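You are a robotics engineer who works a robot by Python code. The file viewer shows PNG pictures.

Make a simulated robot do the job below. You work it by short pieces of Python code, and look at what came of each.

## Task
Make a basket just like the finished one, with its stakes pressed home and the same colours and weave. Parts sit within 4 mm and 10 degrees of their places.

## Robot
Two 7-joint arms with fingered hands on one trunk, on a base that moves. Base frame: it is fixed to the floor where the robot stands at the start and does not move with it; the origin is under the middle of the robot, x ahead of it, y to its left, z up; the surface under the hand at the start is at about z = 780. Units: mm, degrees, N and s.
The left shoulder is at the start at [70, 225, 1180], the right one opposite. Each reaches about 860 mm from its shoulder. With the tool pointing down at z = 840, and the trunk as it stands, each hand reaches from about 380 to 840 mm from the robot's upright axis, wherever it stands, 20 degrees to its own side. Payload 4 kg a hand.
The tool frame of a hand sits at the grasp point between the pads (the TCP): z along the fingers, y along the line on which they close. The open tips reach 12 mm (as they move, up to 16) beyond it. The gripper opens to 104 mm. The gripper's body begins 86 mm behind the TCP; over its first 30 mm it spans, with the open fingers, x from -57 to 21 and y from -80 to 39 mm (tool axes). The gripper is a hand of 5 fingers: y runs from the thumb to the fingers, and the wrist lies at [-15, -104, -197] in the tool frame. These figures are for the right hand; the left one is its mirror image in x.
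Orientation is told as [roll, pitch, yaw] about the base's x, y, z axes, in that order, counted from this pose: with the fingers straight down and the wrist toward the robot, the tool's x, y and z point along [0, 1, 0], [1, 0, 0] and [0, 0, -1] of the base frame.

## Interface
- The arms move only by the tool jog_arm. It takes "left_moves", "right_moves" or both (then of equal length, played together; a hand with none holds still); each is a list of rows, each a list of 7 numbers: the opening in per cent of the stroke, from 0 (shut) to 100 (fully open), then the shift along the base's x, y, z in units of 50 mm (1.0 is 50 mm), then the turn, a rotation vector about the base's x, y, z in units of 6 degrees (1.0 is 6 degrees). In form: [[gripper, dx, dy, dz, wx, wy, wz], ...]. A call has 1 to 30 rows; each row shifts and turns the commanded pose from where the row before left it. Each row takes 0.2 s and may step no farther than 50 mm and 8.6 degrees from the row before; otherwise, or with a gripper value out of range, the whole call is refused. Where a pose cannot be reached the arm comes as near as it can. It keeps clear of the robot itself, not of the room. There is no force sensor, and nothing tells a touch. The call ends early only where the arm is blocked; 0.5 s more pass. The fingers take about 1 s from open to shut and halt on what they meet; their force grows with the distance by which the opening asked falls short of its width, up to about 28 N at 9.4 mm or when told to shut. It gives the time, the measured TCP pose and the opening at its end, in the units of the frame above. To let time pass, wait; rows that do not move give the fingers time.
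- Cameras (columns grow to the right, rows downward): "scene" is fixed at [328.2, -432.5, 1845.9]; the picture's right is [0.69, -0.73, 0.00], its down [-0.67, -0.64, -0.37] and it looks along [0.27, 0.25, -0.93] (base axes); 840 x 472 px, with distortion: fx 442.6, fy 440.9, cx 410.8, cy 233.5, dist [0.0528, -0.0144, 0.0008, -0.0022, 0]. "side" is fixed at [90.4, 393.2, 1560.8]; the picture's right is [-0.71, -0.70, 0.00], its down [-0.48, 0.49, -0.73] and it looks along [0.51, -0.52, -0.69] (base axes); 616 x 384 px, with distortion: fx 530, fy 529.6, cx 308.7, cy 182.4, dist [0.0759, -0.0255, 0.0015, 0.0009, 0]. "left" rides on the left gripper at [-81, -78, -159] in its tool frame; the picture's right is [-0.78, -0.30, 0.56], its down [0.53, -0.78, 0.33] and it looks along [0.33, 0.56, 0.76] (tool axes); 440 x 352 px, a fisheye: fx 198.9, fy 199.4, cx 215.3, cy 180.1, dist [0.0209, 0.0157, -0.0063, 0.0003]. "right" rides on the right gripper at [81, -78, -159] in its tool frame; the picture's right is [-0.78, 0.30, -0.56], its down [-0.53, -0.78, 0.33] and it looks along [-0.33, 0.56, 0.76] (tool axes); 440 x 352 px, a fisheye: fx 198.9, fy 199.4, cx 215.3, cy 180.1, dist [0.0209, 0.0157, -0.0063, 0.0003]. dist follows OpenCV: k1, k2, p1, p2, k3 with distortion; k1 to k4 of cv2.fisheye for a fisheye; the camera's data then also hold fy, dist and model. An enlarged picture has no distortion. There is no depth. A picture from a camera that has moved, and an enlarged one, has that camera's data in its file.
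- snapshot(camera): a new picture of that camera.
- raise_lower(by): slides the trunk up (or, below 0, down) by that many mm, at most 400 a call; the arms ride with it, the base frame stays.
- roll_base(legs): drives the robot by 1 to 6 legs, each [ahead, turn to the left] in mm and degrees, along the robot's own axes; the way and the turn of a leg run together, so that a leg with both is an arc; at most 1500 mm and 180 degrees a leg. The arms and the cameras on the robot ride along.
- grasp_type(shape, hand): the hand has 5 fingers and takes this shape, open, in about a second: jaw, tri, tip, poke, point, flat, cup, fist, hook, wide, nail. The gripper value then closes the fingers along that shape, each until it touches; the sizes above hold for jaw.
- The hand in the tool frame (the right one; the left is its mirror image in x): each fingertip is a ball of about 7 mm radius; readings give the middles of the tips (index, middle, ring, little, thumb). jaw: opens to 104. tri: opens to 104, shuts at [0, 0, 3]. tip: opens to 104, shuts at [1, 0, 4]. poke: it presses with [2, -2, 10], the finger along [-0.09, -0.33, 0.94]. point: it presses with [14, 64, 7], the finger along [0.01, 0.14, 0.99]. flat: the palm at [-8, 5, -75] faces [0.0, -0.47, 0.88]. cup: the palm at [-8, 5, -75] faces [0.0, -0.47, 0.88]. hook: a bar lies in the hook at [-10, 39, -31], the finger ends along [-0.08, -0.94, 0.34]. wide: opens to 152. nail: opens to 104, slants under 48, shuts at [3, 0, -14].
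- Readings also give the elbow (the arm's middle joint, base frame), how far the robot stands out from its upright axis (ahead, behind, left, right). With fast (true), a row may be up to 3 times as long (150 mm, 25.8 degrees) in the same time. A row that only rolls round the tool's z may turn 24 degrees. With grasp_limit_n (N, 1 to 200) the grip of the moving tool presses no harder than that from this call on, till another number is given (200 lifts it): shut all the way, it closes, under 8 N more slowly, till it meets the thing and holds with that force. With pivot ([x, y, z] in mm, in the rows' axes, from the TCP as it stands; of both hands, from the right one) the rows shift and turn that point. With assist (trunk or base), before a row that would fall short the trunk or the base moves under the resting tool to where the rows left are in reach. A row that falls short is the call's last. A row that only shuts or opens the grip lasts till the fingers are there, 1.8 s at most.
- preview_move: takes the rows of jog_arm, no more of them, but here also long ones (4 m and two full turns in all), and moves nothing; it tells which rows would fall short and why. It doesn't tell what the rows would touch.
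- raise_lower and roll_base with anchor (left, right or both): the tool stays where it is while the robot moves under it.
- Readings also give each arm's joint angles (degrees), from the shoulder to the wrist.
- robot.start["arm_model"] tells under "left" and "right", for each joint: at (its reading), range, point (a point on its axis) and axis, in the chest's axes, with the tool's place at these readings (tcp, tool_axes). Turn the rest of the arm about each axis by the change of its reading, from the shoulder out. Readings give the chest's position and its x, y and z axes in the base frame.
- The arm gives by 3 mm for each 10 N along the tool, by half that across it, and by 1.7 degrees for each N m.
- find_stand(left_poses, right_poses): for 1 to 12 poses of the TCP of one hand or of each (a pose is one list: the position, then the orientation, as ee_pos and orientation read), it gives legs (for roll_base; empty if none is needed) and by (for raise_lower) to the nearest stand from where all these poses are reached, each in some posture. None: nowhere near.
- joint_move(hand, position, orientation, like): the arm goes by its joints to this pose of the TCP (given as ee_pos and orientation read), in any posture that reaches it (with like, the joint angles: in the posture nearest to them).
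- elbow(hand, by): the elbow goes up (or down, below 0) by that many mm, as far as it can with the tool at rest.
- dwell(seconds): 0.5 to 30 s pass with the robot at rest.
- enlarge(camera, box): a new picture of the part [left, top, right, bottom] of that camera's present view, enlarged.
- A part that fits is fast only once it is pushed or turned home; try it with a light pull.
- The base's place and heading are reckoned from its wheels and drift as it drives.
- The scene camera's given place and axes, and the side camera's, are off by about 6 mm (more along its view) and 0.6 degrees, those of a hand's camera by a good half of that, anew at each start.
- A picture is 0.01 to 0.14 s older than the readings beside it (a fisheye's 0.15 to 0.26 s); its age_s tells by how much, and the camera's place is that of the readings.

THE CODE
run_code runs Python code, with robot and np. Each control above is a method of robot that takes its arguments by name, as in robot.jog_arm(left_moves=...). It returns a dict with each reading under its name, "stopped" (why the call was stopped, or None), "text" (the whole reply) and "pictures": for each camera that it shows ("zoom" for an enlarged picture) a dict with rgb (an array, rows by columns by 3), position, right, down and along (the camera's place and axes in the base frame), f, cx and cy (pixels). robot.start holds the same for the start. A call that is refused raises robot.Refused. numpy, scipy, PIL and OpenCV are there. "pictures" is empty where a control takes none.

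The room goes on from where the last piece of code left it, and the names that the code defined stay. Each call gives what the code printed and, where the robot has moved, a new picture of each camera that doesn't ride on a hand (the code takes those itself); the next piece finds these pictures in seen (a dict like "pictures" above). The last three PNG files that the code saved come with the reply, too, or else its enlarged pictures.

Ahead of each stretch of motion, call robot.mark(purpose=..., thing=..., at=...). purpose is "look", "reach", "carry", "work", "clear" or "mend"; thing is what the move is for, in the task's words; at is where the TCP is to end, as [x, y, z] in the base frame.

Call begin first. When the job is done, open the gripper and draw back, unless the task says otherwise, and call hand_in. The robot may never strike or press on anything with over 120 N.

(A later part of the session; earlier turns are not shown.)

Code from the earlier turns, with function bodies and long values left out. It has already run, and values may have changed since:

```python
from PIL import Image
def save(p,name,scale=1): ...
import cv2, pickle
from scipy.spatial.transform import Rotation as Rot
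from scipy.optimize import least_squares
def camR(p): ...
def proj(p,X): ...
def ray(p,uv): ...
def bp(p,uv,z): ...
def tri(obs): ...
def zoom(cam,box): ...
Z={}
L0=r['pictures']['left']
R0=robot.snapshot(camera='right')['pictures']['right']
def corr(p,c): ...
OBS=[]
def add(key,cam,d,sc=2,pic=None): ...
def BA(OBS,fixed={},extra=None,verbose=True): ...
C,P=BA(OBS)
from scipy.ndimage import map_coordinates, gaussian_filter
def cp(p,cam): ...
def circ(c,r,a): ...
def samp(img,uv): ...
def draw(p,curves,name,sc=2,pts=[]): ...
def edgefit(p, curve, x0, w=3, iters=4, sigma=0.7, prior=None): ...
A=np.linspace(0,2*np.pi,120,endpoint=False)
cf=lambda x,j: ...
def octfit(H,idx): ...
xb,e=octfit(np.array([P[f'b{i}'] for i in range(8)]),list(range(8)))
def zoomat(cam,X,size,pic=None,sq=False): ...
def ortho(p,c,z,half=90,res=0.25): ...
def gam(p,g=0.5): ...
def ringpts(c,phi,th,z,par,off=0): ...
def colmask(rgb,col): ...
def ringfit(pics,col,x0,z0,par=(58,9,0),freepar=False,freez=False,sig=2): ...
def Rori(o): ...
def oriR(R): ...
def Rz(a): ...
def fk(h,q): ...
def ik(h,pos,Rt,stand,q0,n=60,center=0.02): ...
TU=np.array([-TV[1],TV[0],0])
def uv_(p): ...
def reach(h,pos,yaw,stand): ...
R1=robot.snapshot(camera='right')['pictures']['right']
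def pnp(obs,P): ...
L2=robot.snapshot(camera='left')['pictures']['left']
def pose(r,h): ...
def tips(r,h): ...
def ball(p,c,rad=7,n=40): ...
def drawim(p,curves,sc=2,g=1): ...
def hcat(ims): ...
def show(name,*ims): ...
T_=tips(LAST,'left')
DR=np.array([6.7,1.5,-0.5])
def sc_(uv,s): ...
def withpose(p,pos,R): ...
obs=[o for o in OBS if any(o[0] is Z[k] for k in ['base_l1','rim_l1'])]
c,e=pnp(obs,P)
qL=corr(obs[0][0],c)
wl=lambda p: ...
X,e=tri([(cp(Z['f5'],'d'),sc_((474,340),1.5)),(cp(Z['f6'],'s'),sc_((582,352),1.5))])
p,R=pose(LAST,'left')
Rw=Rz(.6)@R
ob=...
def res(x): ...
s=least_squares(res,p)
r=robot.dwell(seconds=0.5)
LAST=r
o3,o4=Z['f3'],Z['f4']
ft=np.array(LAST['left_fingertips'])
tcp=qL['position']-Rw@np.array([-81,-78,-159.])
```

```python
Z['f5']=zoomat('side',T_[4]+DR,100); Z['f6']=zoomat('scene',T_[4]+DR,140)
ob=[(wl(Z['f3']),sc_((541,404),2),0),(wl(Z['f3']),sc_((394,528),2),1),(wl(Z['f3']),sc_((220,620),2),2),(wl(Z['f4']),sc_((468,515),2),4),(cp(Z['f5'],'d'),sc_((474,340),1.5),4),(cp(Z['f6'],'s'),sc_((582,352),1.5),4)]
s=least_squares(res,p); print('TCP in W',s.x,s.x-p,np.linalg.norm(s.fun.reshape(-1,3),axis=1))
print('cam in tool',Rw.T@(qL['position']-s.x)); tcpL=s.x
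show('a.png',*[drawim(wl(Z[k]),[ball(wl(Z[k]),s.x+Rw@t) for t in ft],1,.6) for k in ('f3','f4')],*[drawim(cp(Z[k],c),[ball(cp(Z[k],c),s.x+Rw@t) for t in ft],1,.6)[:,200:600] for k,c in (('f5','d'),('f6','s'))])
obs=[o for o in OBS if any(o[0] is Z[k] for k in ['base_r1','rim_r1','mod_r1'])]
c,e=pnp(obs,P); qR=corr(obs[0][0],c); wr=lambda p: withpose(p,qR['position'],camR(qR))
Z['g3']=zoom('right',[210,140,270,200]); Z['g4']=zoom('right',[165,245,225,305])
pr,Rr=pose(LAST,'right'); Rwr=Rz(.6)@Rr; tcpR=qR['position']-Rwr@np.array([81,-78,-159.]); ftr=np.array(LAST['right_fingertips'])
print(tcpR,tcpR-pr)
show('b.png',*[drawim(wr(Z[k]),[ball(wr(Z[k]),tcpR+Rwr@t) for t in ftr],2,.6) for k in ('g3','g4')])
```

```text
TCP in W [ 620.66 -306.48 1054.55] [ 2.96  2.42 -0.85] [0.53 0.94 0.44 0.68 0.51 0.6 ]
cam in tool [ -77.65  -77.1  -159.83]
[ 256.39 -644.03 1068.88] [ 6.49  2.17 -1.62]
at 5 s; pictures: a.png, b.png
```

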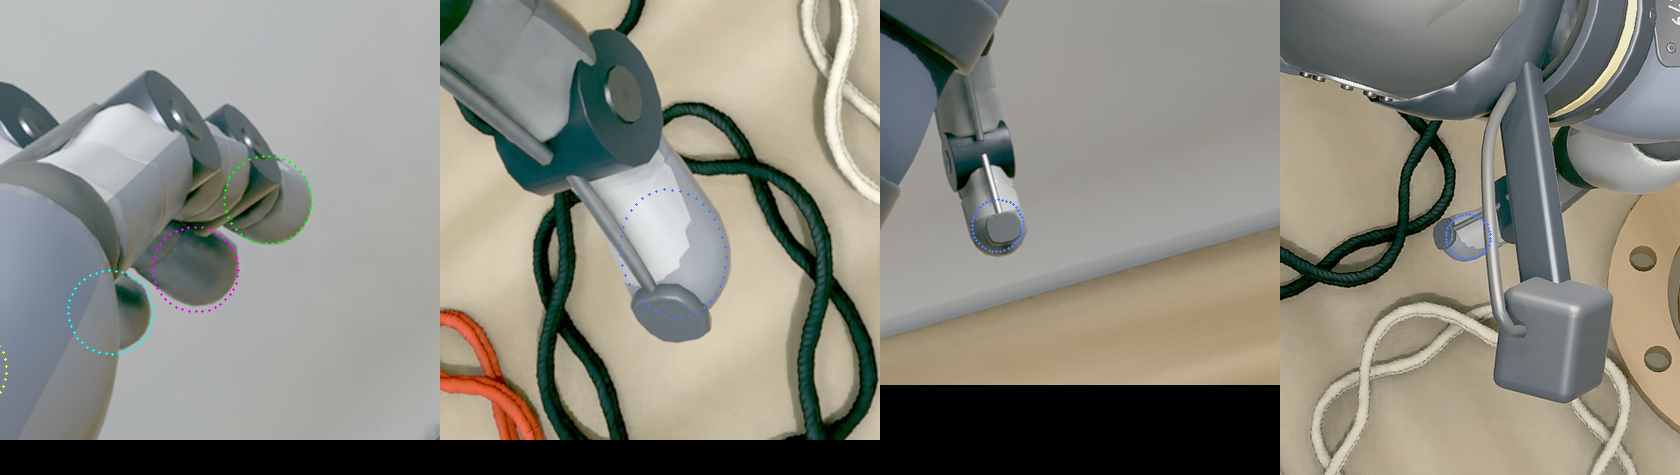

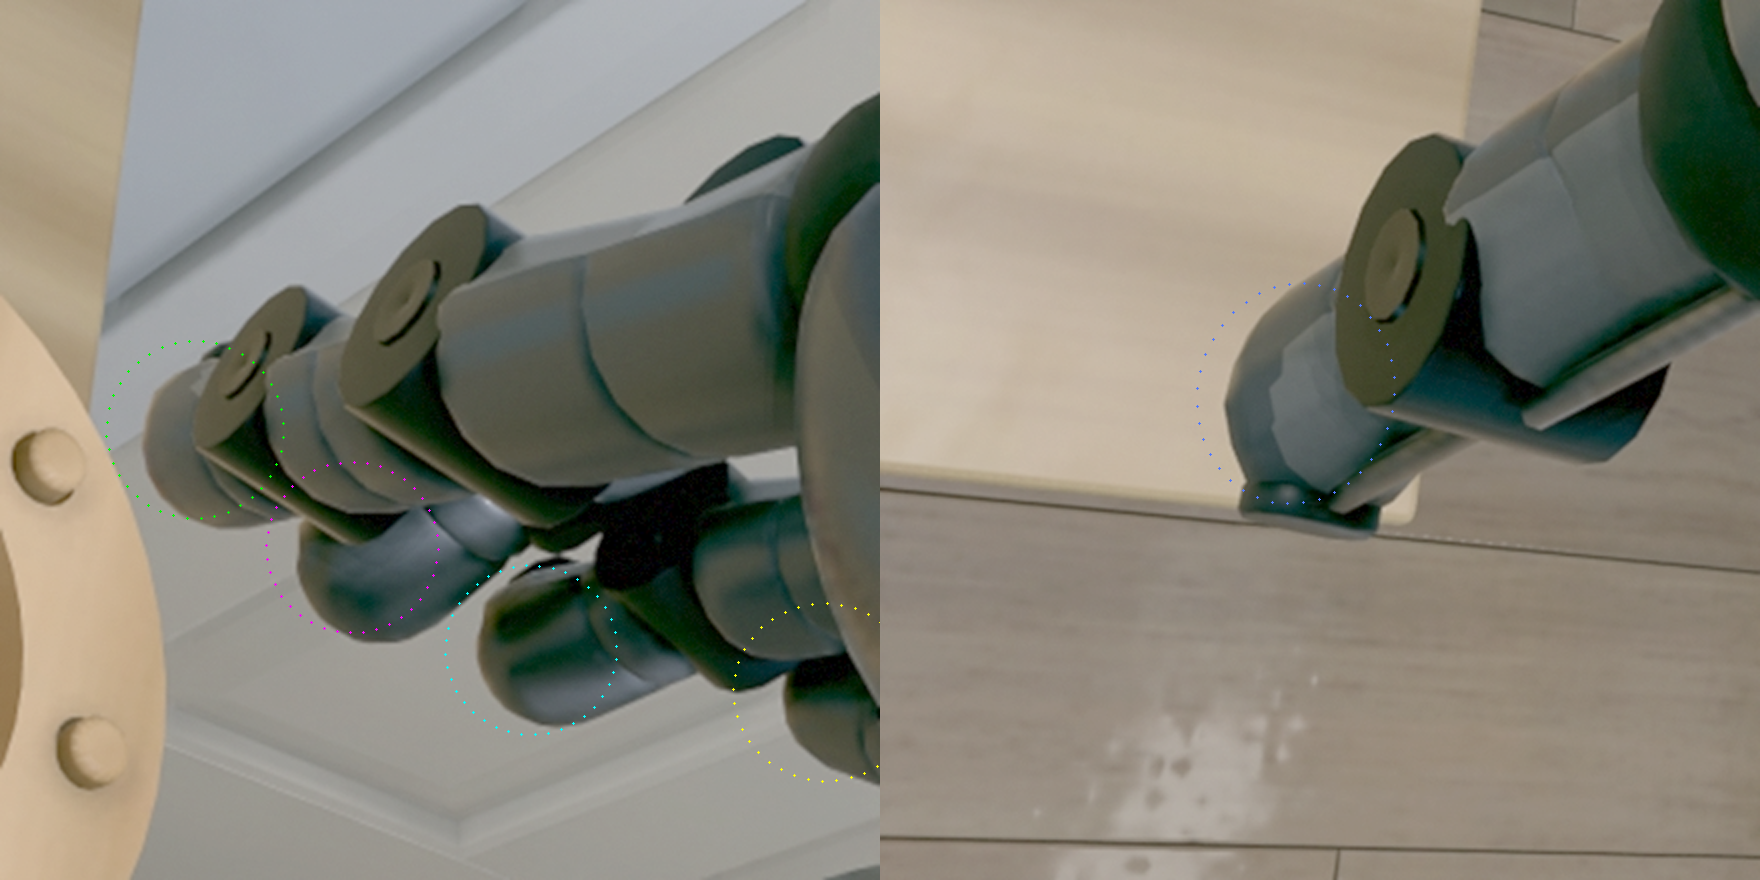

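```python
# table height from the base's lower edge; rail
pb=cp(Z['base_d'],'d'); a_=np.radians(np.linspace(60,170,40))
for z in (782,784): print('base bottom',edgefit(pb,lambda x,j:(circ([xb[0],xb[1],x[0]],79,a_),circ([xb[0],xb[1],x[0]],79,a_+.01)),[z],w=3))
print('base top',edgefit([cp(Z['base_s1'],'s')],lambda x,j:(circ([x[0],x[1],799],x[2],A),circ([x[0],x[1],799],x[2],A+.01)),[xb[0],xb[1],79],w=2))
print('hole r',[edgefit([cp(Z['base_s1'],'s')],lambda x,j:(circ([x[0],x[1],801.1],x[2],A),circ([x[0],x[1],801.1],x[2],A+.01)),[*P[f'b{i}'][:2],5.7],w=2)[0] for i in range(8)])
X,e=tri([(cp(Z['rim_s'],'s'),sc_((1340,642),2)),(cp(Z['rim_r1'],'r') if 0 else wr(Z['rim_r1']),sc_((1074-660,500),1.5))]); print('rail end',X,uv_(X),e)
print('rail inner/outer',[uv_(x) for x in bp(cp(Z['rim_s'],'s'),sc_([(1339,642),(1360,630),(918,0),(946,0)],2),794)])
print('table corner',tri([(cp(Z['st_d'],'d'),sc_((16,274),2)),(cp(Z['st_l'],'l'),sc_((172,235),2)),(cp(Z['st_r'],'r'),sc_((764,545),2))]))
print('door foot',[uv_(x) for x in bp(wr(R1),[[260,212],[225,195]],0)])
YAW=0.55
MOUNT={'left':(Rw.T@(qL['position']-tcpL),camR(qL)@Rw),'right':(np.array([83,-78.8,-157.5]),camR(qR)@Rwr)}
CMD={'left':[tcpL.copy(),Rori([0,0,-33.75+YAW])],'right':[qR['position']-Rwr@MOUNT['right'][0],Rori([0,0,-33.8+YAW])]}
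GRIP={'left':100.,'right':100.}
def hcam(h,p,ps=None):
    pos,R=ps if ps is not None else CMD[h]; return withpose(p,pos+R@MOUNT[h][0],MOUNT[h][1]@R.T)
def asR(o): 
    o=np.asarray(o,float); return Rori([0,0,float(o)]) if o.ndim==0 else (Rori(o) if o.ndim==1 else o)
from scipy.ndimage import gaussian_filter1d
def plan(h,wps,step=40,n=None,blend=15,rot=7.0,start=None):
    # wps: (pos, orientation or None, grip or None); a rounded polyline with an eased speed
    p0,R0_=start[:2] if start else CMD[h]; g0=start[2] if start else GRIP[h]
    ps=[np.array(p0,float)];rv=[np.zeros(3)];gs=[g0]
    for p,o,g in wps:
        ps.append(np.array(p,float)); rv.append(rv[-1] if o is None else np.degrees(Rot.from_matrix(asR(o)@R0_.T).as_rotvec())); gs.append(gs[-1] if g is None else g)
    Q=np.c_[ps,rv,gs]; d=np.diff(Q,axis=0)
    L=np.maximum(np.maximum(np.linalg.norm(d[:,:3],axis=1),np.linalg.norm(d[:,3:6],axis=1)*step/rot),1e-3); S=np.r_[0,np.cumsum(L)]
    s=np.linspace(0,S[-1],600); D=np.stack([np.interp(s,S,Q[:,k]) for k in range(7)],1)
    if blend and len(wps)>1:
        sg=min(blend/S[-1]*600,120); m=int(4*sg)+1; E=np.vstack([2*D[0]-D[m:0:-1],D,2*D[-1]-D[-2:-m-2:-1]]); D=gaussian_filter1d(E,sg,axis=0)[m:-m]
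    if n is None: n=int(np.ceil(S[-1]/step))+(2 if S[-1]>1.5*step else 1 if S[-1]>.5*step else 0)
    w=np.ones(n)
    if n>=5: w[0]=w[-1]=.3; w[1]=w[-2]=.7
    elif n>=3: w[0]=w[-1]=.5
    t=np.cumsum(w)/w.sum()*S[-1]; Y=np.stack([np.interp(t,s,D[:,k]) for k in range(7)],1); Y[-1]=Q[-1]
    return [(y[:3],Rot.from_rotvec(np.radians(y[3:6])).as_matrix()@R0_,float(np.clip(y[6],0,100))) for y in Y]
def torows(h,seq):
    p,R=CMD[h]; rows=[]; B=Rz(-YAW)
    for p2,R2,g in seq:
        rows.append([g,*(B@(p2-p)/50),*(B@np.degrees(Rot.from_matrix(R2@R.T).as_rotvec())/6)]); p,R=p2,R2
    return [[float(v) for v in r] for r in rows]
def hold(seq,n=2,g=None): return seq+[(seq[-1][0],seq[-1][1],seq[-1][2] if g is None else g)]*n
def here(h): return [(CMD[h][0].copy(),CMD[h][1].copy(),GRIP[h])]
def toW(p): return Rz(YAW)@(np.array(p,float)-[617.4,-308.9,1055.8])+tcpL
def run(left=None,right=None,preview=False,quiet=False,**kw):
    global LAST
    seqs={h:s for h,s in (('left',left),('right',right)) if s}
    n=max(len(s) for s in seqs.values()); seqs={h:hold(s,n-len(s)) for h,s in seqs.items()}
    args={h+'_moves':torows(h,s) for h,s in seqs.items()}
    if preview: return robot.preview_move(**args)
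    r=robot.jog_arm(**args,**kw); LAST=r
    for h,s in seqs.items():
        CMD[h]=[np.array(s[-1][0],float),s[-1][1]]; GRIP[h]=s[-1][2]
        if not quiet: print(h,'rows',n,'t',r['time'],'cmd',CMD[h][0],'read-cmd',toW(r[h+'_ee_pos'])-CMD[h][0],'ori',r[h+'_orientation'],'w',r[h+'_width'],'elbow',r[h+'_elbow'],'q',r[h+'_joint angles'])
    if r['stopped']: print('STOPPED',r['stopped']); print(r['text'])
    return r
RIM=np.array([697.54,-312.28,797.1]); 
def tcp_for(obj_xy,yaw,off,z): 
    p=np.r_[obj_xy[:2],0]-asR(yaw)@np.r_[off,0]; p[2]=z; return p
gp=tcp_for(RIM,-80,[4,0],786.5)
sl=plan('left',[(gp+[0,0,130],-72,None),(gp+[0,0,40],-80,None)],step=35)
sr=plan('right',[([345,-715,1050],-5,None),([431,-749,995],20,None)],n=len(sl))
print(len(sl)); print(run(sl,sr,preview=True)['text'])
```

```text
base bottom (array([782.22]), 1.074885156503303, 28)
base bottom (array([785.4]), 0.6499206553799726, 38)
base top (array([ 436.12, -506.58,   79.14]), 0.8514791121049152, 24)
hole r [array([ 480.46, -468.91,    5.3 ]), array([ 494.15, -511.23,    5.3 ]), array([ 473.92, -550.84,    5.31]), array([ 431.58, -564.52,    5.3 ]), array([ 392.01, -544.25,    5.28]), array([ 378.35, -501.95,    5.29]), array([ 398.57, -462.36,    5.29]), array([ 440.87, -448.68,    5.31])]
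rail end [ 740.   -412.88  790.93] [-161.54  831.85] [0.3115561911468712, 0.31155619114694033]
rail inner/outer [array([-161.63,  830.37]), array([-161.54,  835.64]), array([  3.7 , 829.96]), array([  0.8 , 835.32])]
table corner (array([1059.68,  183.88,  779.65]), [0.7279093060996876, 0.24299257896439258, 0.662331695588689])
door foot [array([-1697.41,   967.44]), array([-1290.19,  1014.26])]
11
right hand would fall short: row 11 (row 11: joint 1, 5 at its end (1 is at the shoulder); short by 7.0 mm and 1.0 degrees; another posture of the arm reaches the last pose; with assist the robot looks for a place from which the rows are in reach)
left fingertips at the last pose, as now bent (base frame): [[698.0, -400.0, 842.0], [715.0, -397.0, 841.0], [732.0, -394.0, 845.0], [747.0, -383.0, 863.0], [677.0, -235.0, 843.0]]
right fingertips at the last pose, as now bent (base frame): [[476.0, -726.0, 992.0], [482.0, -742.0, 991.0], [488.0, -758.0, 995.0], [491.0, -772.0, 1014.0], [367.0, -771.0, 993.0]]
at 5 s; pictures: scene, side
```

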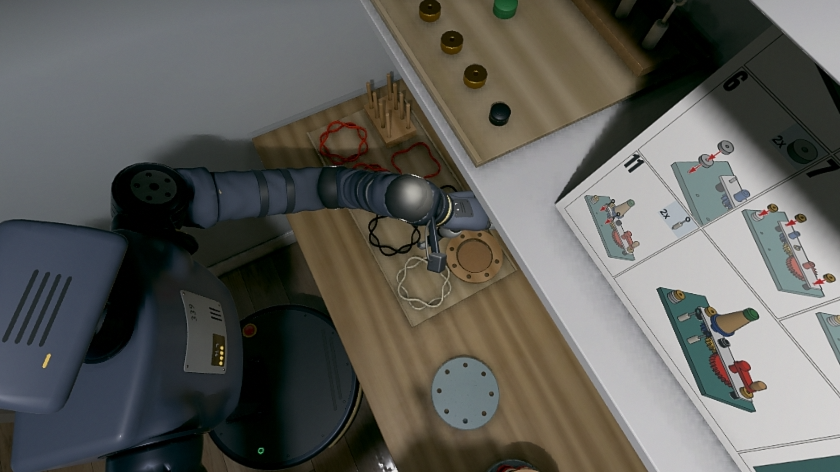

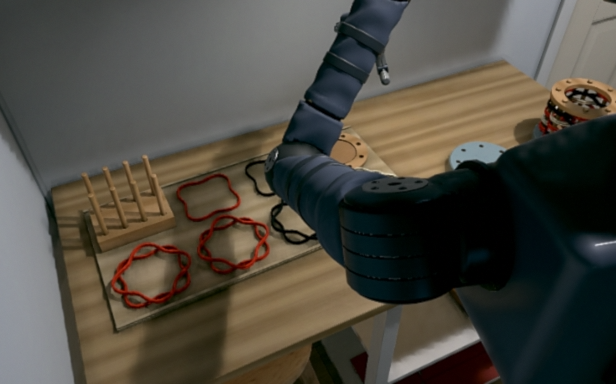

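```python
sr=plan('right',[([410,-755,1000],8,None)],n=len(sl))
t=run(sl,sr,preview=True)['text']; print(t[:300])
if 'short' not in t:
    robot.mark(purpose='reach',thing='rim',at=list(gp+[0,0,40]))
    r=run(hold(sl,1),sr)
    L2=robot.snapshot(camera='left')['pictures']['left']; R2=robot.snapshot(camera='right')['pictures']['right']
    cur=[circ(RIM,71,A),circ(RIM,46,A)]+[circ(P[f'b{i}'],5.3,A[::10]) for i in range(8)]
    show('a.png',drawim(hcam('left',L2),cur),drawim(hcam('right',R2),cur))
```

```text
every row is in reach
left fingertips at the last pose, as now bent (base frame): [[698.0, -400.0, 842.0], [715.0, -397.0, 841.0], [732.0, -394.0, 845.0], [747.0, -383.0, 863.0], [677.0, -235.0, 843.0]]
right fingertips at the last pose, as now bent (base frame): [[459.0, -744.0, 997.0], [462.0, -76
left rows 12 t 7.7 cmd [ 693.6  -312.97  826.5 ] read-cmd [-0.96 -1.92  0.85] ori [-0.3, -0.2, -80.8] w 150.8 elbow [518.8, 42.8, 970.4] q [44.6, 19.4, -34.4, 72.9, 51.6, -68.8, -23.0]
right rows 12 t 7.7 cmd [ 410. -755. 1000.] read-cmd [-0.73 -1.43 -1.35] ori [0.4, -0.1, 7.3] w 103.7 elbow [53.4, -605.9, 1251.1] q [-67.2, 128.9, 48.4, 59.6, 144.4, -52.2, -53.5]
at 8 s; pictures: scene, side, a.png
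```

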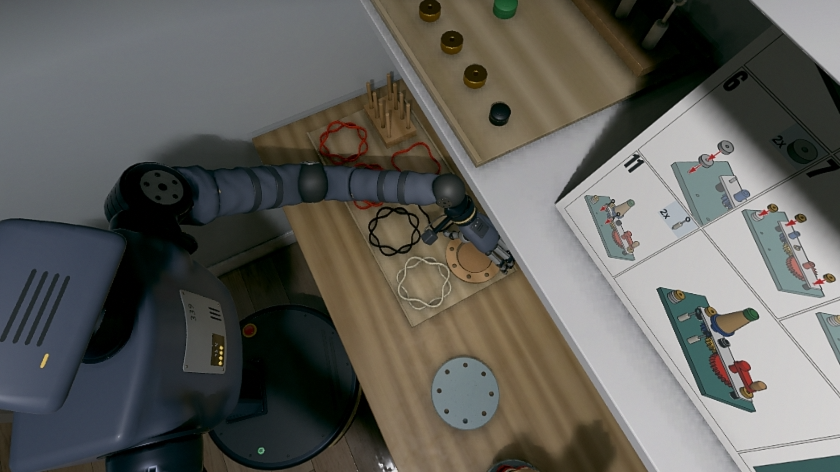

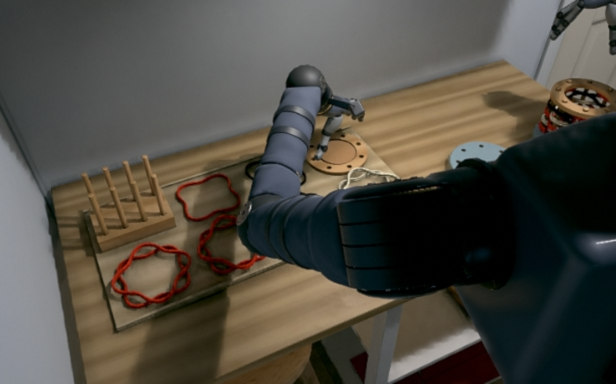

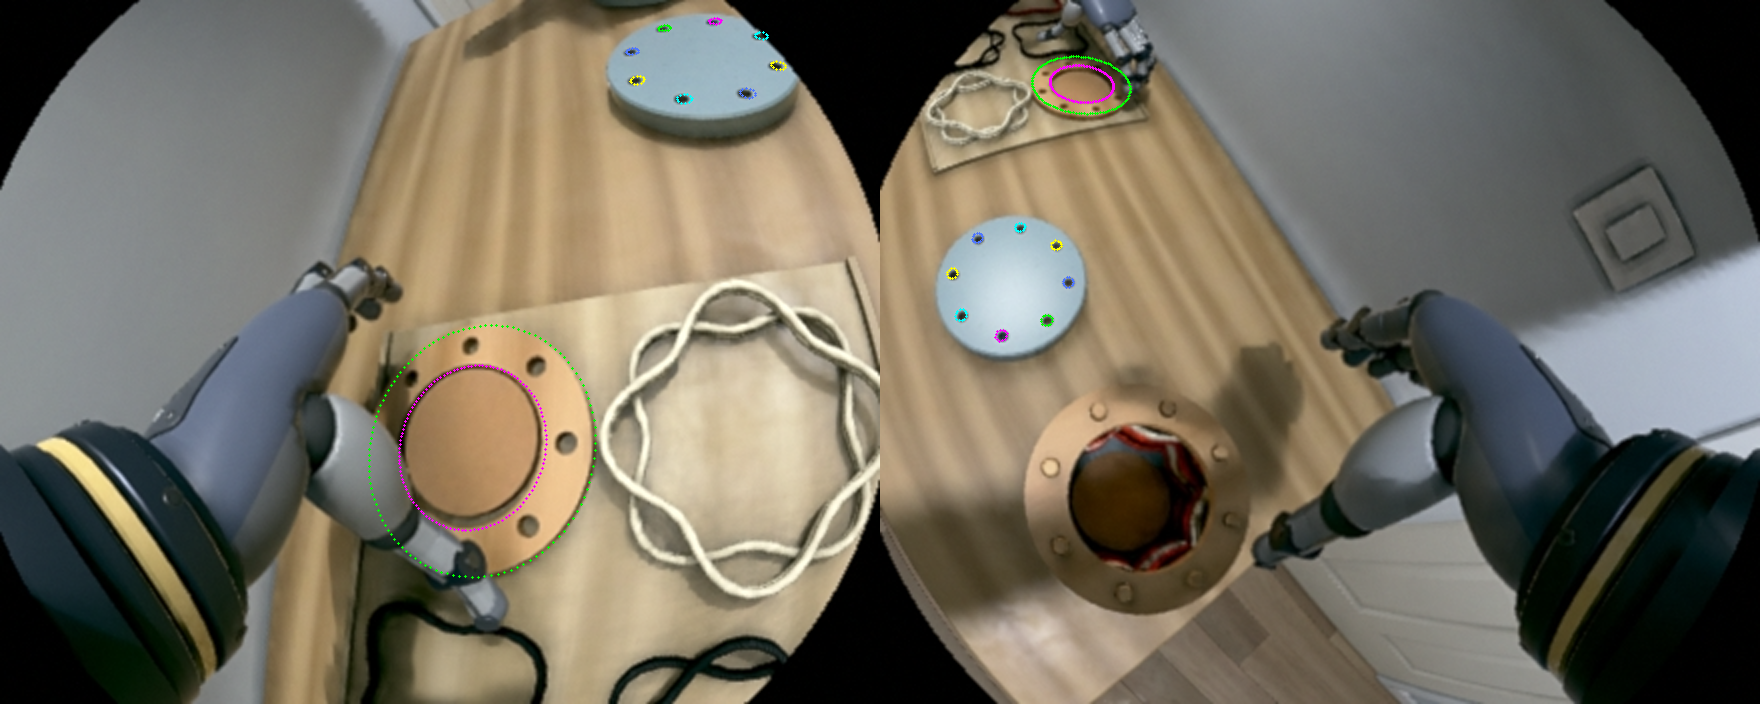

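```python
def efit(pics,model,x0,ws=(6,3,2,2),sigma=0.8,prior=None,gmin=0.8,fs=.5):
    # model(x,j) -> (picture with pose, points Nx3, points a little further along the curve)
    imgs=[gaussian_filter(np.asarray(q['rgb'],float),(sigma,sigma,0)) for q in pics]; x=np.array(x0,float)
    for w in ws:
        data=[]
        for j,img in enumerate(imgs):
            q,X,T=model(x,j); u=proj(q,X); t=proj(q,T)-u; t/=np.linalg.norm(t,axis=1)[:,None]+1e-12; n=np.c_[t[:,1],-t[:,0]]
            s=np.arange(-w,w+.01,.25); v=samp(img,u[:,None]+n[:,None]*s[None,:,None])
            g=np.linalg.norm(np.gradient(v,axis=1),axis=2); k=g.argmax(1); gm=g.max(1)
            ok=(k>0)&(k<len(s)-1)&(gm>gmin)&(u[:,0]>w)&(u[:,1]>w)&(u[:,0]<img.shape[1]-w-1)&(u[:,1]<img.shape[0]-w-1)
            kk=np.clip(k,1,len(s)-2); i=np.arange(len(k)); a,b,c=g[i,kk-1],g[i,kk],g[i,kk+1]
            off=s[kk]+.25*np.clip(.5*(a-c)/(a-2*b+c-1e-9),-1,1); data.append((u+n*off[:,None],n,ok))
        def res(x,pr=True):
            r=[]
            for j,(e,n,ok) in enumerate(data):
                q,X,T=model(x,j); r.append((((proj(q,X)-e)*n).sum(1))[ok])
            if prior and pr: r.append(prior(x))
            return np.concatenate(r)
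        x=least_squares(res,x,loss='cauchy',f_scale=max(fs,w/4)).x
    rr=res(x,False); return x,round(float(np.median(np.abs(rr))),2),len(rr)
def circs(lst):
    X=[];T=[]
    for c,r_,n in lst:
        a=np.linspace(0,2*np.pi,n,endpoint=False); X.append(circ(c,r_,a)); T.append(circ(c,r_,a+.01))
    return np.vstack(X),np.vstack(T)
def dpose(ps,x): return ps[0]+x[:3],Rot.from_rotvec(np.radians(x[3:6])).as_matrix()@ps[1]
FULL={'left':L0,'right':R0}
def hzoom(h,X,size,ps=None):
    u=proj(hcam(h,FULL[h],ps),X)[0]; s=size/2; u=np.clip(u,[s,s],[440-s,352-s]); return zoom(h,[u[0]-s,u[1]-s,u[0]+s,u[1]+s])
def locate(h,pics,XT,sr=.3,ws=(8,4,2,2),ps=None):
    ps=ps if ps is not None else CMD[h]
    x,e,n=efit(pics,lambda x,j:(hcam(h,pics[j],dpose(ps,x)),*XT[j]),np.zeros(6),ws,prior=lambda x:np.r_[x[:3]/20,x[3:]/sr*.5])
    print(h,'true-cmd',x,'med',e,n); return dpose(ps,x)
BASE=np.array([xb[0]+.12,xb[1]-.04,801.1]); BA0=np.degrees(xb[3])
def holes(c=None,a0=None): 
    c=BASE if c is None else c; a0=BA0 if a0 is None else a0; return circ(c,58.1,np.radians(a0-45*np.arange(8)))
def baseXT(idx=range(8)): H=holes(); return circs([(H[i],5.3,24) for i in idx])
rimH=circ(RIM,58.1,np.radians(71.79-45*np.array([0,1,3,4,5,6,7])))
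rimXT=circs([(RIM,71.05,120),(RIM,45.95,90)]+[(c,5.6,20) for c in rimH])
z1=hzoom('left',RIM,140); z2=hzoom('left',BASE,100)
TL=locate('left',[z1,z2],[rimXT,baseXT()])
z3=hzoom('right',BASE,84); z4=hzoom('right',RIM,74)
TR=locate('right',[z3,z4],[baseXT(),rimXT])
show('a.png',drawim(hcam('left',z1,TL),[rimXT[0]]),drawim(hcam('left',z2,TL),[baseXT()[0],circ([*BASE[:2],799.5],79,A),circ([*BASE[:2],782.5],79,A)]))
MOD=np.array([349.55,-716.6,801.1])
z5=hzoom('right',[*MOD[:2],860],120); Z['mod_r2']=z5
show('b.png',drawim(hcam('right',z3,TR),[baseXT()[0]]),drawim(hcam('right',z5,TR),[circ(MOD+[0,0,6],42,A)],g=.6))
```

```text
left true-cmd [-1.26  0.71 -0.05 -0.19  0.1  -0.09] med 0.26 461
right true-cmd [-1.27 -0.13  1.08  0.4   0.04 -0.2 ] med 0.21 499
at 8 s; pictures: a.png, b.png
```

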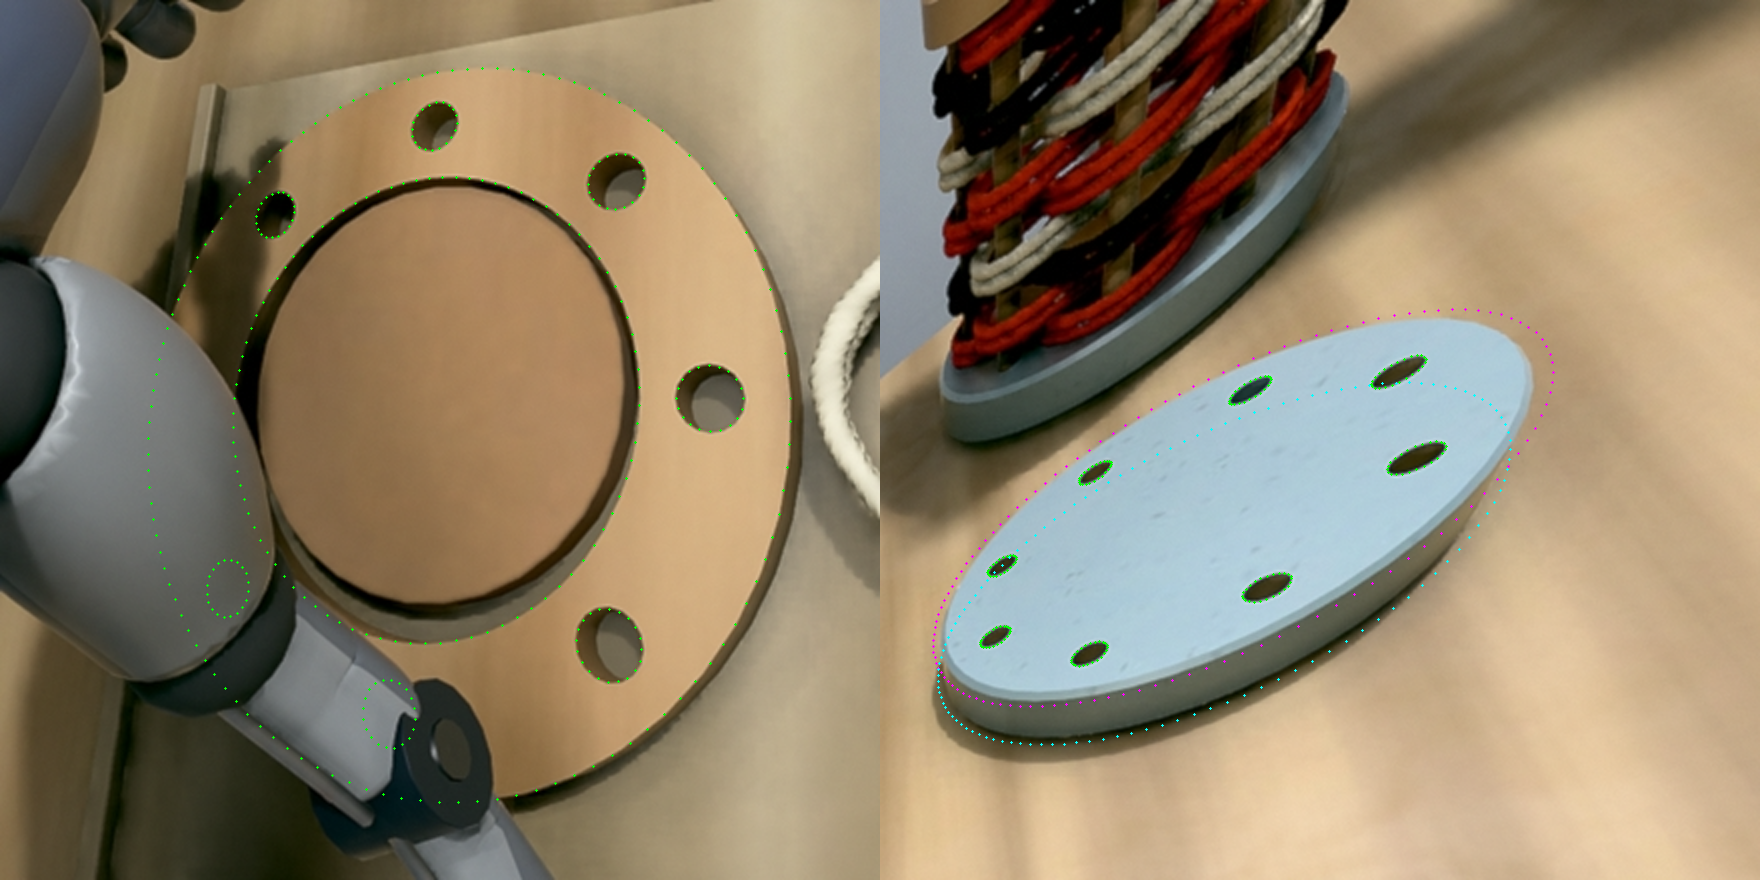

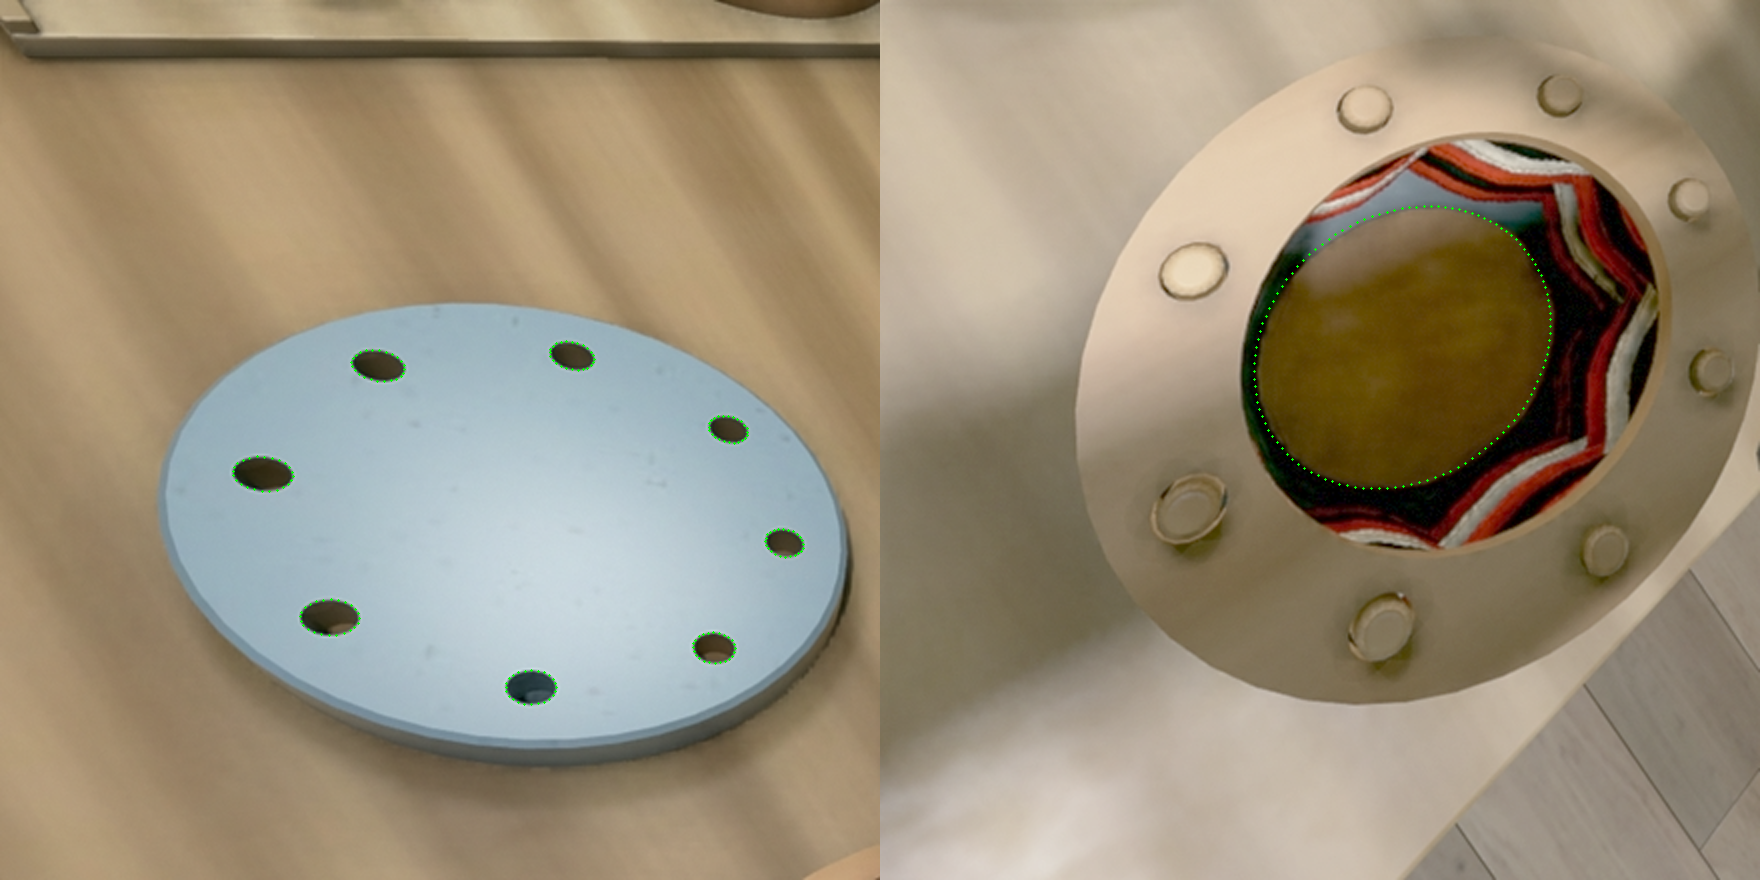

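```python
q=hcam('left',z2,TL)
a_=np.radians(np.linspace(-20,100,50))
x,e,n=efit([z3],lambda x,j:(hcam('right',z3,TR),*circs([([*BASE[:2],799.3],x[0],120)])),[76],(3,2)); print('base r',x,e,n); RB=x[0]
x,e,n=efit([z2],lambda x,j:(q,circ([*BASE[:2],x[0]],RB,a_),circ([*BASE[:2],x[0]],RB,a_+.01)),[782],(4,2)); print('base bottom',x,e,n)
q3=hcam('right',z3,TR)
for uv in ((200,37),(200,56),(700,38),(700,56)):
    d=ray(q3,sc_(uv,2))[0]; t=(-161.5-q3['position']@TU)/(d@TU); print('tray edge',q3['position']+t*d)
ORDER='RRKWRRWKKR'
Z['mod_d']=zoom('side',[530,85,616,160])
views=[cp(Z['mod_r'],'r'),wr(Z['mod_r1']),hcam('left',z2,TL)]
ims=[]
for v in views:
    cur=[]; d=v['position']-MOD; az=np.arctan2(d[1],d[0]); out=[]
    for lv in range(10):
        ph=np.radians(-25+45*(lv%2)); th=np.concatenate([np.radians(np.linspace(-8,8,9))+k*np.pi/2 for k in range(4)])
        th=th[np.cos(th+ph-az)>.6]; X=ringpts(MOD,ph,th,801.1+10*lv+7.5,(58,9.2,0),1.5); cur.append(X)
        out.append(np.median(samp(np.asarray(v['rgb'],float),proj(v,X)),0).astype(int).tolist())
    print(out); ims.append(drawim(v,cur,1.4))
show('a.png',*ims)
```

```text
base r [76.03] 0.38 105
base bottom [783.3] 0.28 47
tray edge [ 494.97 -332.43  786.77]
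tray edge [ 493.04 -331.79  780.14]
tray edge [ 626.34 -375.54  788.02]
tray edge [ 625.99 -375.43  779.91]
[[71, 0, 0], [98, 10, 1], [0, 0, 0], [105, 101, 83], [88, 7, 0], [93, 8, 1], [99, 94, 75], [0, 0, 0], [0, 0, 0], [63, 11, 3]]
[[121, 26, 11], [88, 9, 1], [3, 3, 0], [95, 93, 78], [131, 28, 9], [85, 8, 0], [140, 138, 124], [0, 0, 0], [1, 6, 1], [94, 63, 37]]
[[112, 15, 1], [121, 17, 2], [0, 0, 0], [134, 125, 101], [129, 21, 3], [119, 16, 2], [145, 136, 109], [1, 0, 0], [54, 38, 14], [105, 11, 6]]
at 8 s; pictures: a.png
```

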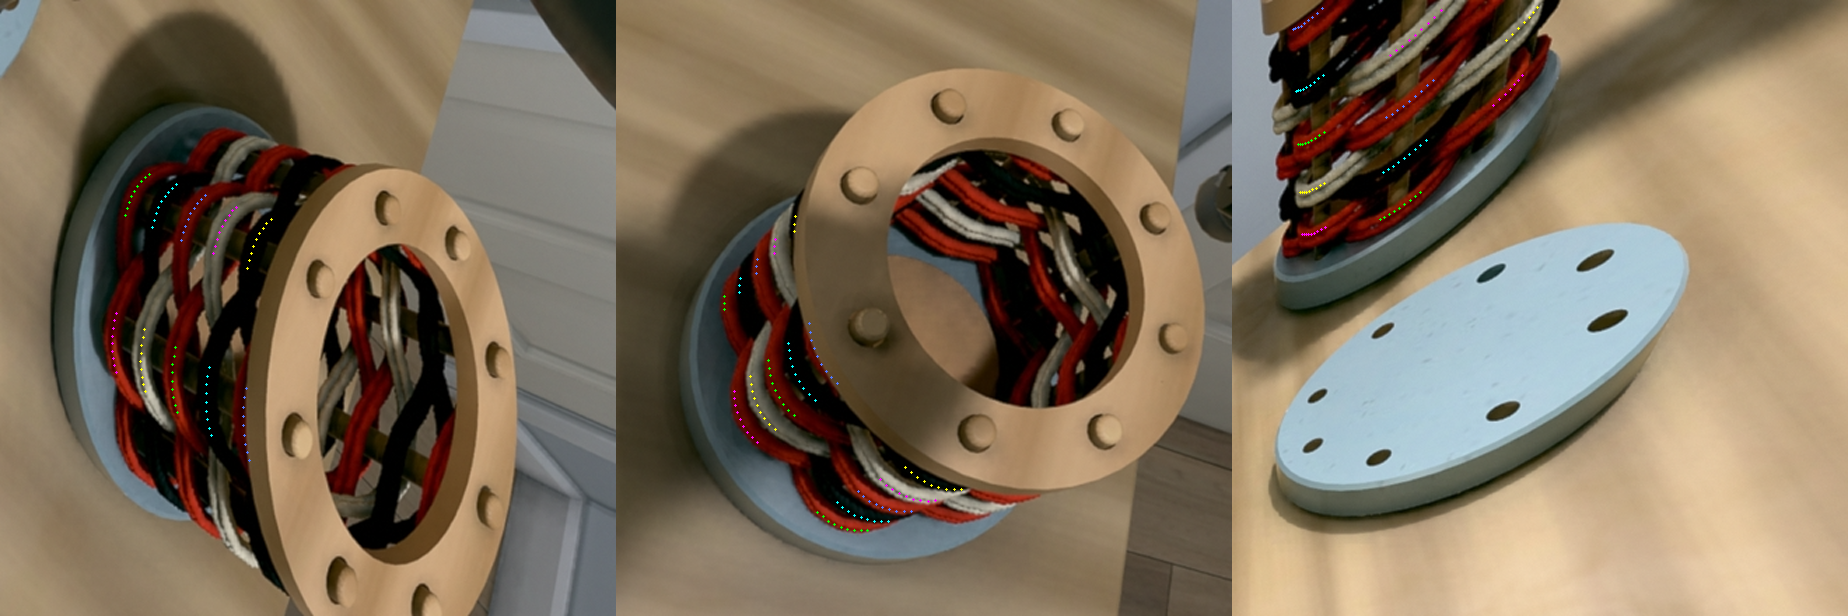

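```python
ZT=787.2; ZTAB=781.1
ERR={'left':[np.zeros(3),np.eye(3)],'right':[np.zeros(3),np.eye(3)]}
def seterr(h,ps): ERR[h]=[ps[0]-CMD[h][0],ps[1]@CMD[h][1].T]
def true(h): return CMD[h][0]+ERR[h][0],ERR[h][1]@CMD[h][1]
def aim(h,pos,o,g=None): return (np.array(pos,float)-ERR[h][0],ERR[h][1].T@asR(o),g)
seterr('left',TL); seterr('right',TR)
gp=tcp_for(RIM,-80,[4,0],785.5)
robot.mark(purpose='reach',thing='rim',at=list(gp))
s=plan('left',[aim('left',gp,-80)],step=16)
s=hold(s,1)+[(s[-1][0],s[-1][1],80.)]*3
r=run(s,grasp_limit_n=10); print(r['left_fingertips'])
z1=hzoom('left',RIM,160,true('left')); z2=zoomat('side',RIM,100)
ft=np.array(r['left_fingertips']); p,R=true('left')
show('a.png',drawim(hcam('left',z1,true('left')),[rimXT[0]]+[ball(hcam('left',z1,true('left')),p+R@t) for t in ft],1.5),drawim(cp(z2,'d'),[rimXT[0]],1.7))
```

```text
left rows 9 t 10.4 cmd [ 694.87 -313.69  785.55] read-cmd [ 0.58 -1.38  2.7 ] ori [0.4, -0.2, -80.6] w 132.7 elbow [508.4, 37.9, 959.2] q [42.8, 18.1, -35.0, 68.1, 51.0, -63.8, -26.4]
[[-6.2, 73.0, -6.7], [11.1, 74.1, -6.0], [27.8, 69.2, -4.6], [43.6, 64.7, -24.1], [-1.3, -72.8, -6.4]]
at 10 s; pictures: scene, side, a.png
```

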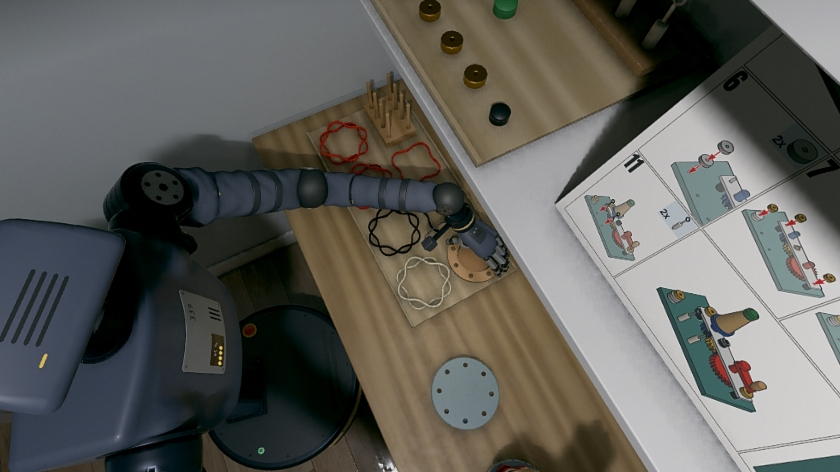

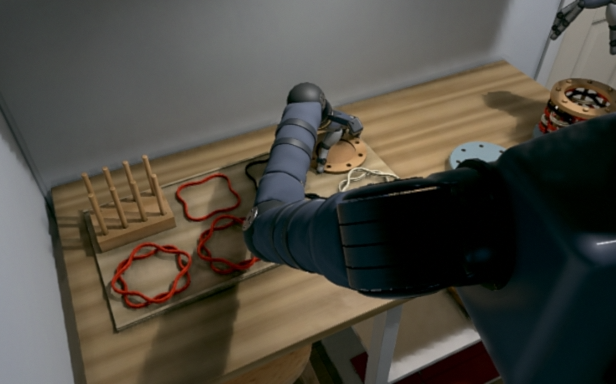

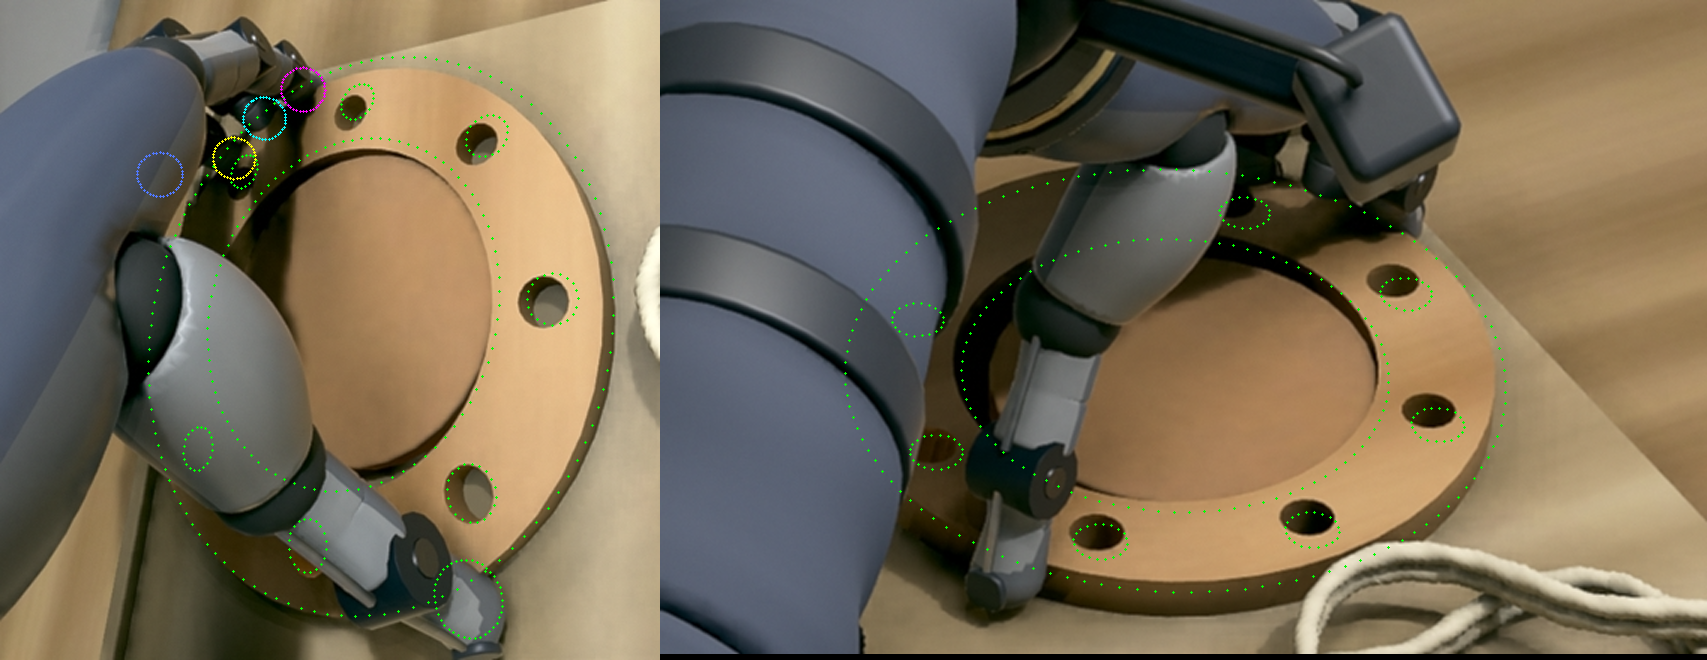

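```python
r=robot.dwell(seconds=0.5); LAST=r; print(r['left_fingertips'],r['left_width'],toW(r['left_ee_pos']),r['left_orientation'])
z1=hzoom('left',RIM,160,true('left')); z2=zoomat('side',RIM,100); z3=zoomat('scene',RIM,140); z4=hzoom('right',RIM,74,true('right')); z5=hzoom('left',BASE,100,true('left'))
rimL=circs([((0,0,0),71.05,120),((0,0,0),45.95,90)]+[(c,5.6,20) for c in circ([0,0,0],58.1,np.radians(-45*np.array([0,1,3,4,5,6,7])))])
def objXT(L,ps): return L[0]@ps[1].T+ps[0],L[1]@ps[1].T+ps[0]
def fitobj(pics,L,ps,ws=(10,5,3,2),sp=20,sr=5):
    x,e,n=efit(pics,lambda x,j:(pics[j],*objXT(L,dpose(ps,x))),np.zeros(6),ws,prior=lambda x:np.r_[x[:3]/sp,x[3:]/sr]*.5)
    print('obj delta',x,'med',e,n); return dpose(ps,x)
pics=[cp(z2,'d'),cp(z3,'s'),hcam('right',z4,true('right'))]
RP=fitobj(pics,rimL,(RIM,Rz(71.79)))
TL=locate('left',[z1,z5],[objXT(rimL,RP),baseXT()],ws=(12,8,4,2))
ft=np.array(r['left_fingertips']); p,R=TL; print(p+ft@R.T, np.linalg.norm((p+ft@R.T-RP[0])[:,:2],axis=1))
show('a.png',*[drawim(q,[objXT(rimL,RP)[0]]+[ball(q,p+R@t) for t in ft],s_,.7) for q,s_ in ((hcam('left',z1,TL),1.5),(pics[0],1.7))])
show('b.png',*[drawim(q,[objXT(rimL,RP)[0]]+[ball(q,p+R@t) for t in ft],s_,.7) for q,s_ in ((pics[1],1),(pics[2],2))])
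```

```text
[[-6.2, 73.0, -6.7], [10.9, 73.9, -4.8], [27.3, 67.5, -3.7], [43.0, 64.9, -24.3], [-0.4, -73.4, -6.0]] 131.1 [ 695.45 -315.17  788.55] [0.4, -0.1, -80.7]
obj delta [ 4.03 -1.33 -0.08 -0.07  0.01  1.28] med 0.25 786
left true-cmd [-0.85 -0.05  3.3  -0.26 -0.35 -0.14] med 0.3 448
[[ 700.47 -386.7   795.69]
 [ 717.49 -384.64  793.92]
 [ 732.54 -375.5   792.93]
 [ 747.39 -370.2   813.64]
 [ 680.89 -241.51  794.66]] [73.11 72.79 69.21 72.82 75.01]
at 11 s; pictures: scene, side, a.png, b.png
```

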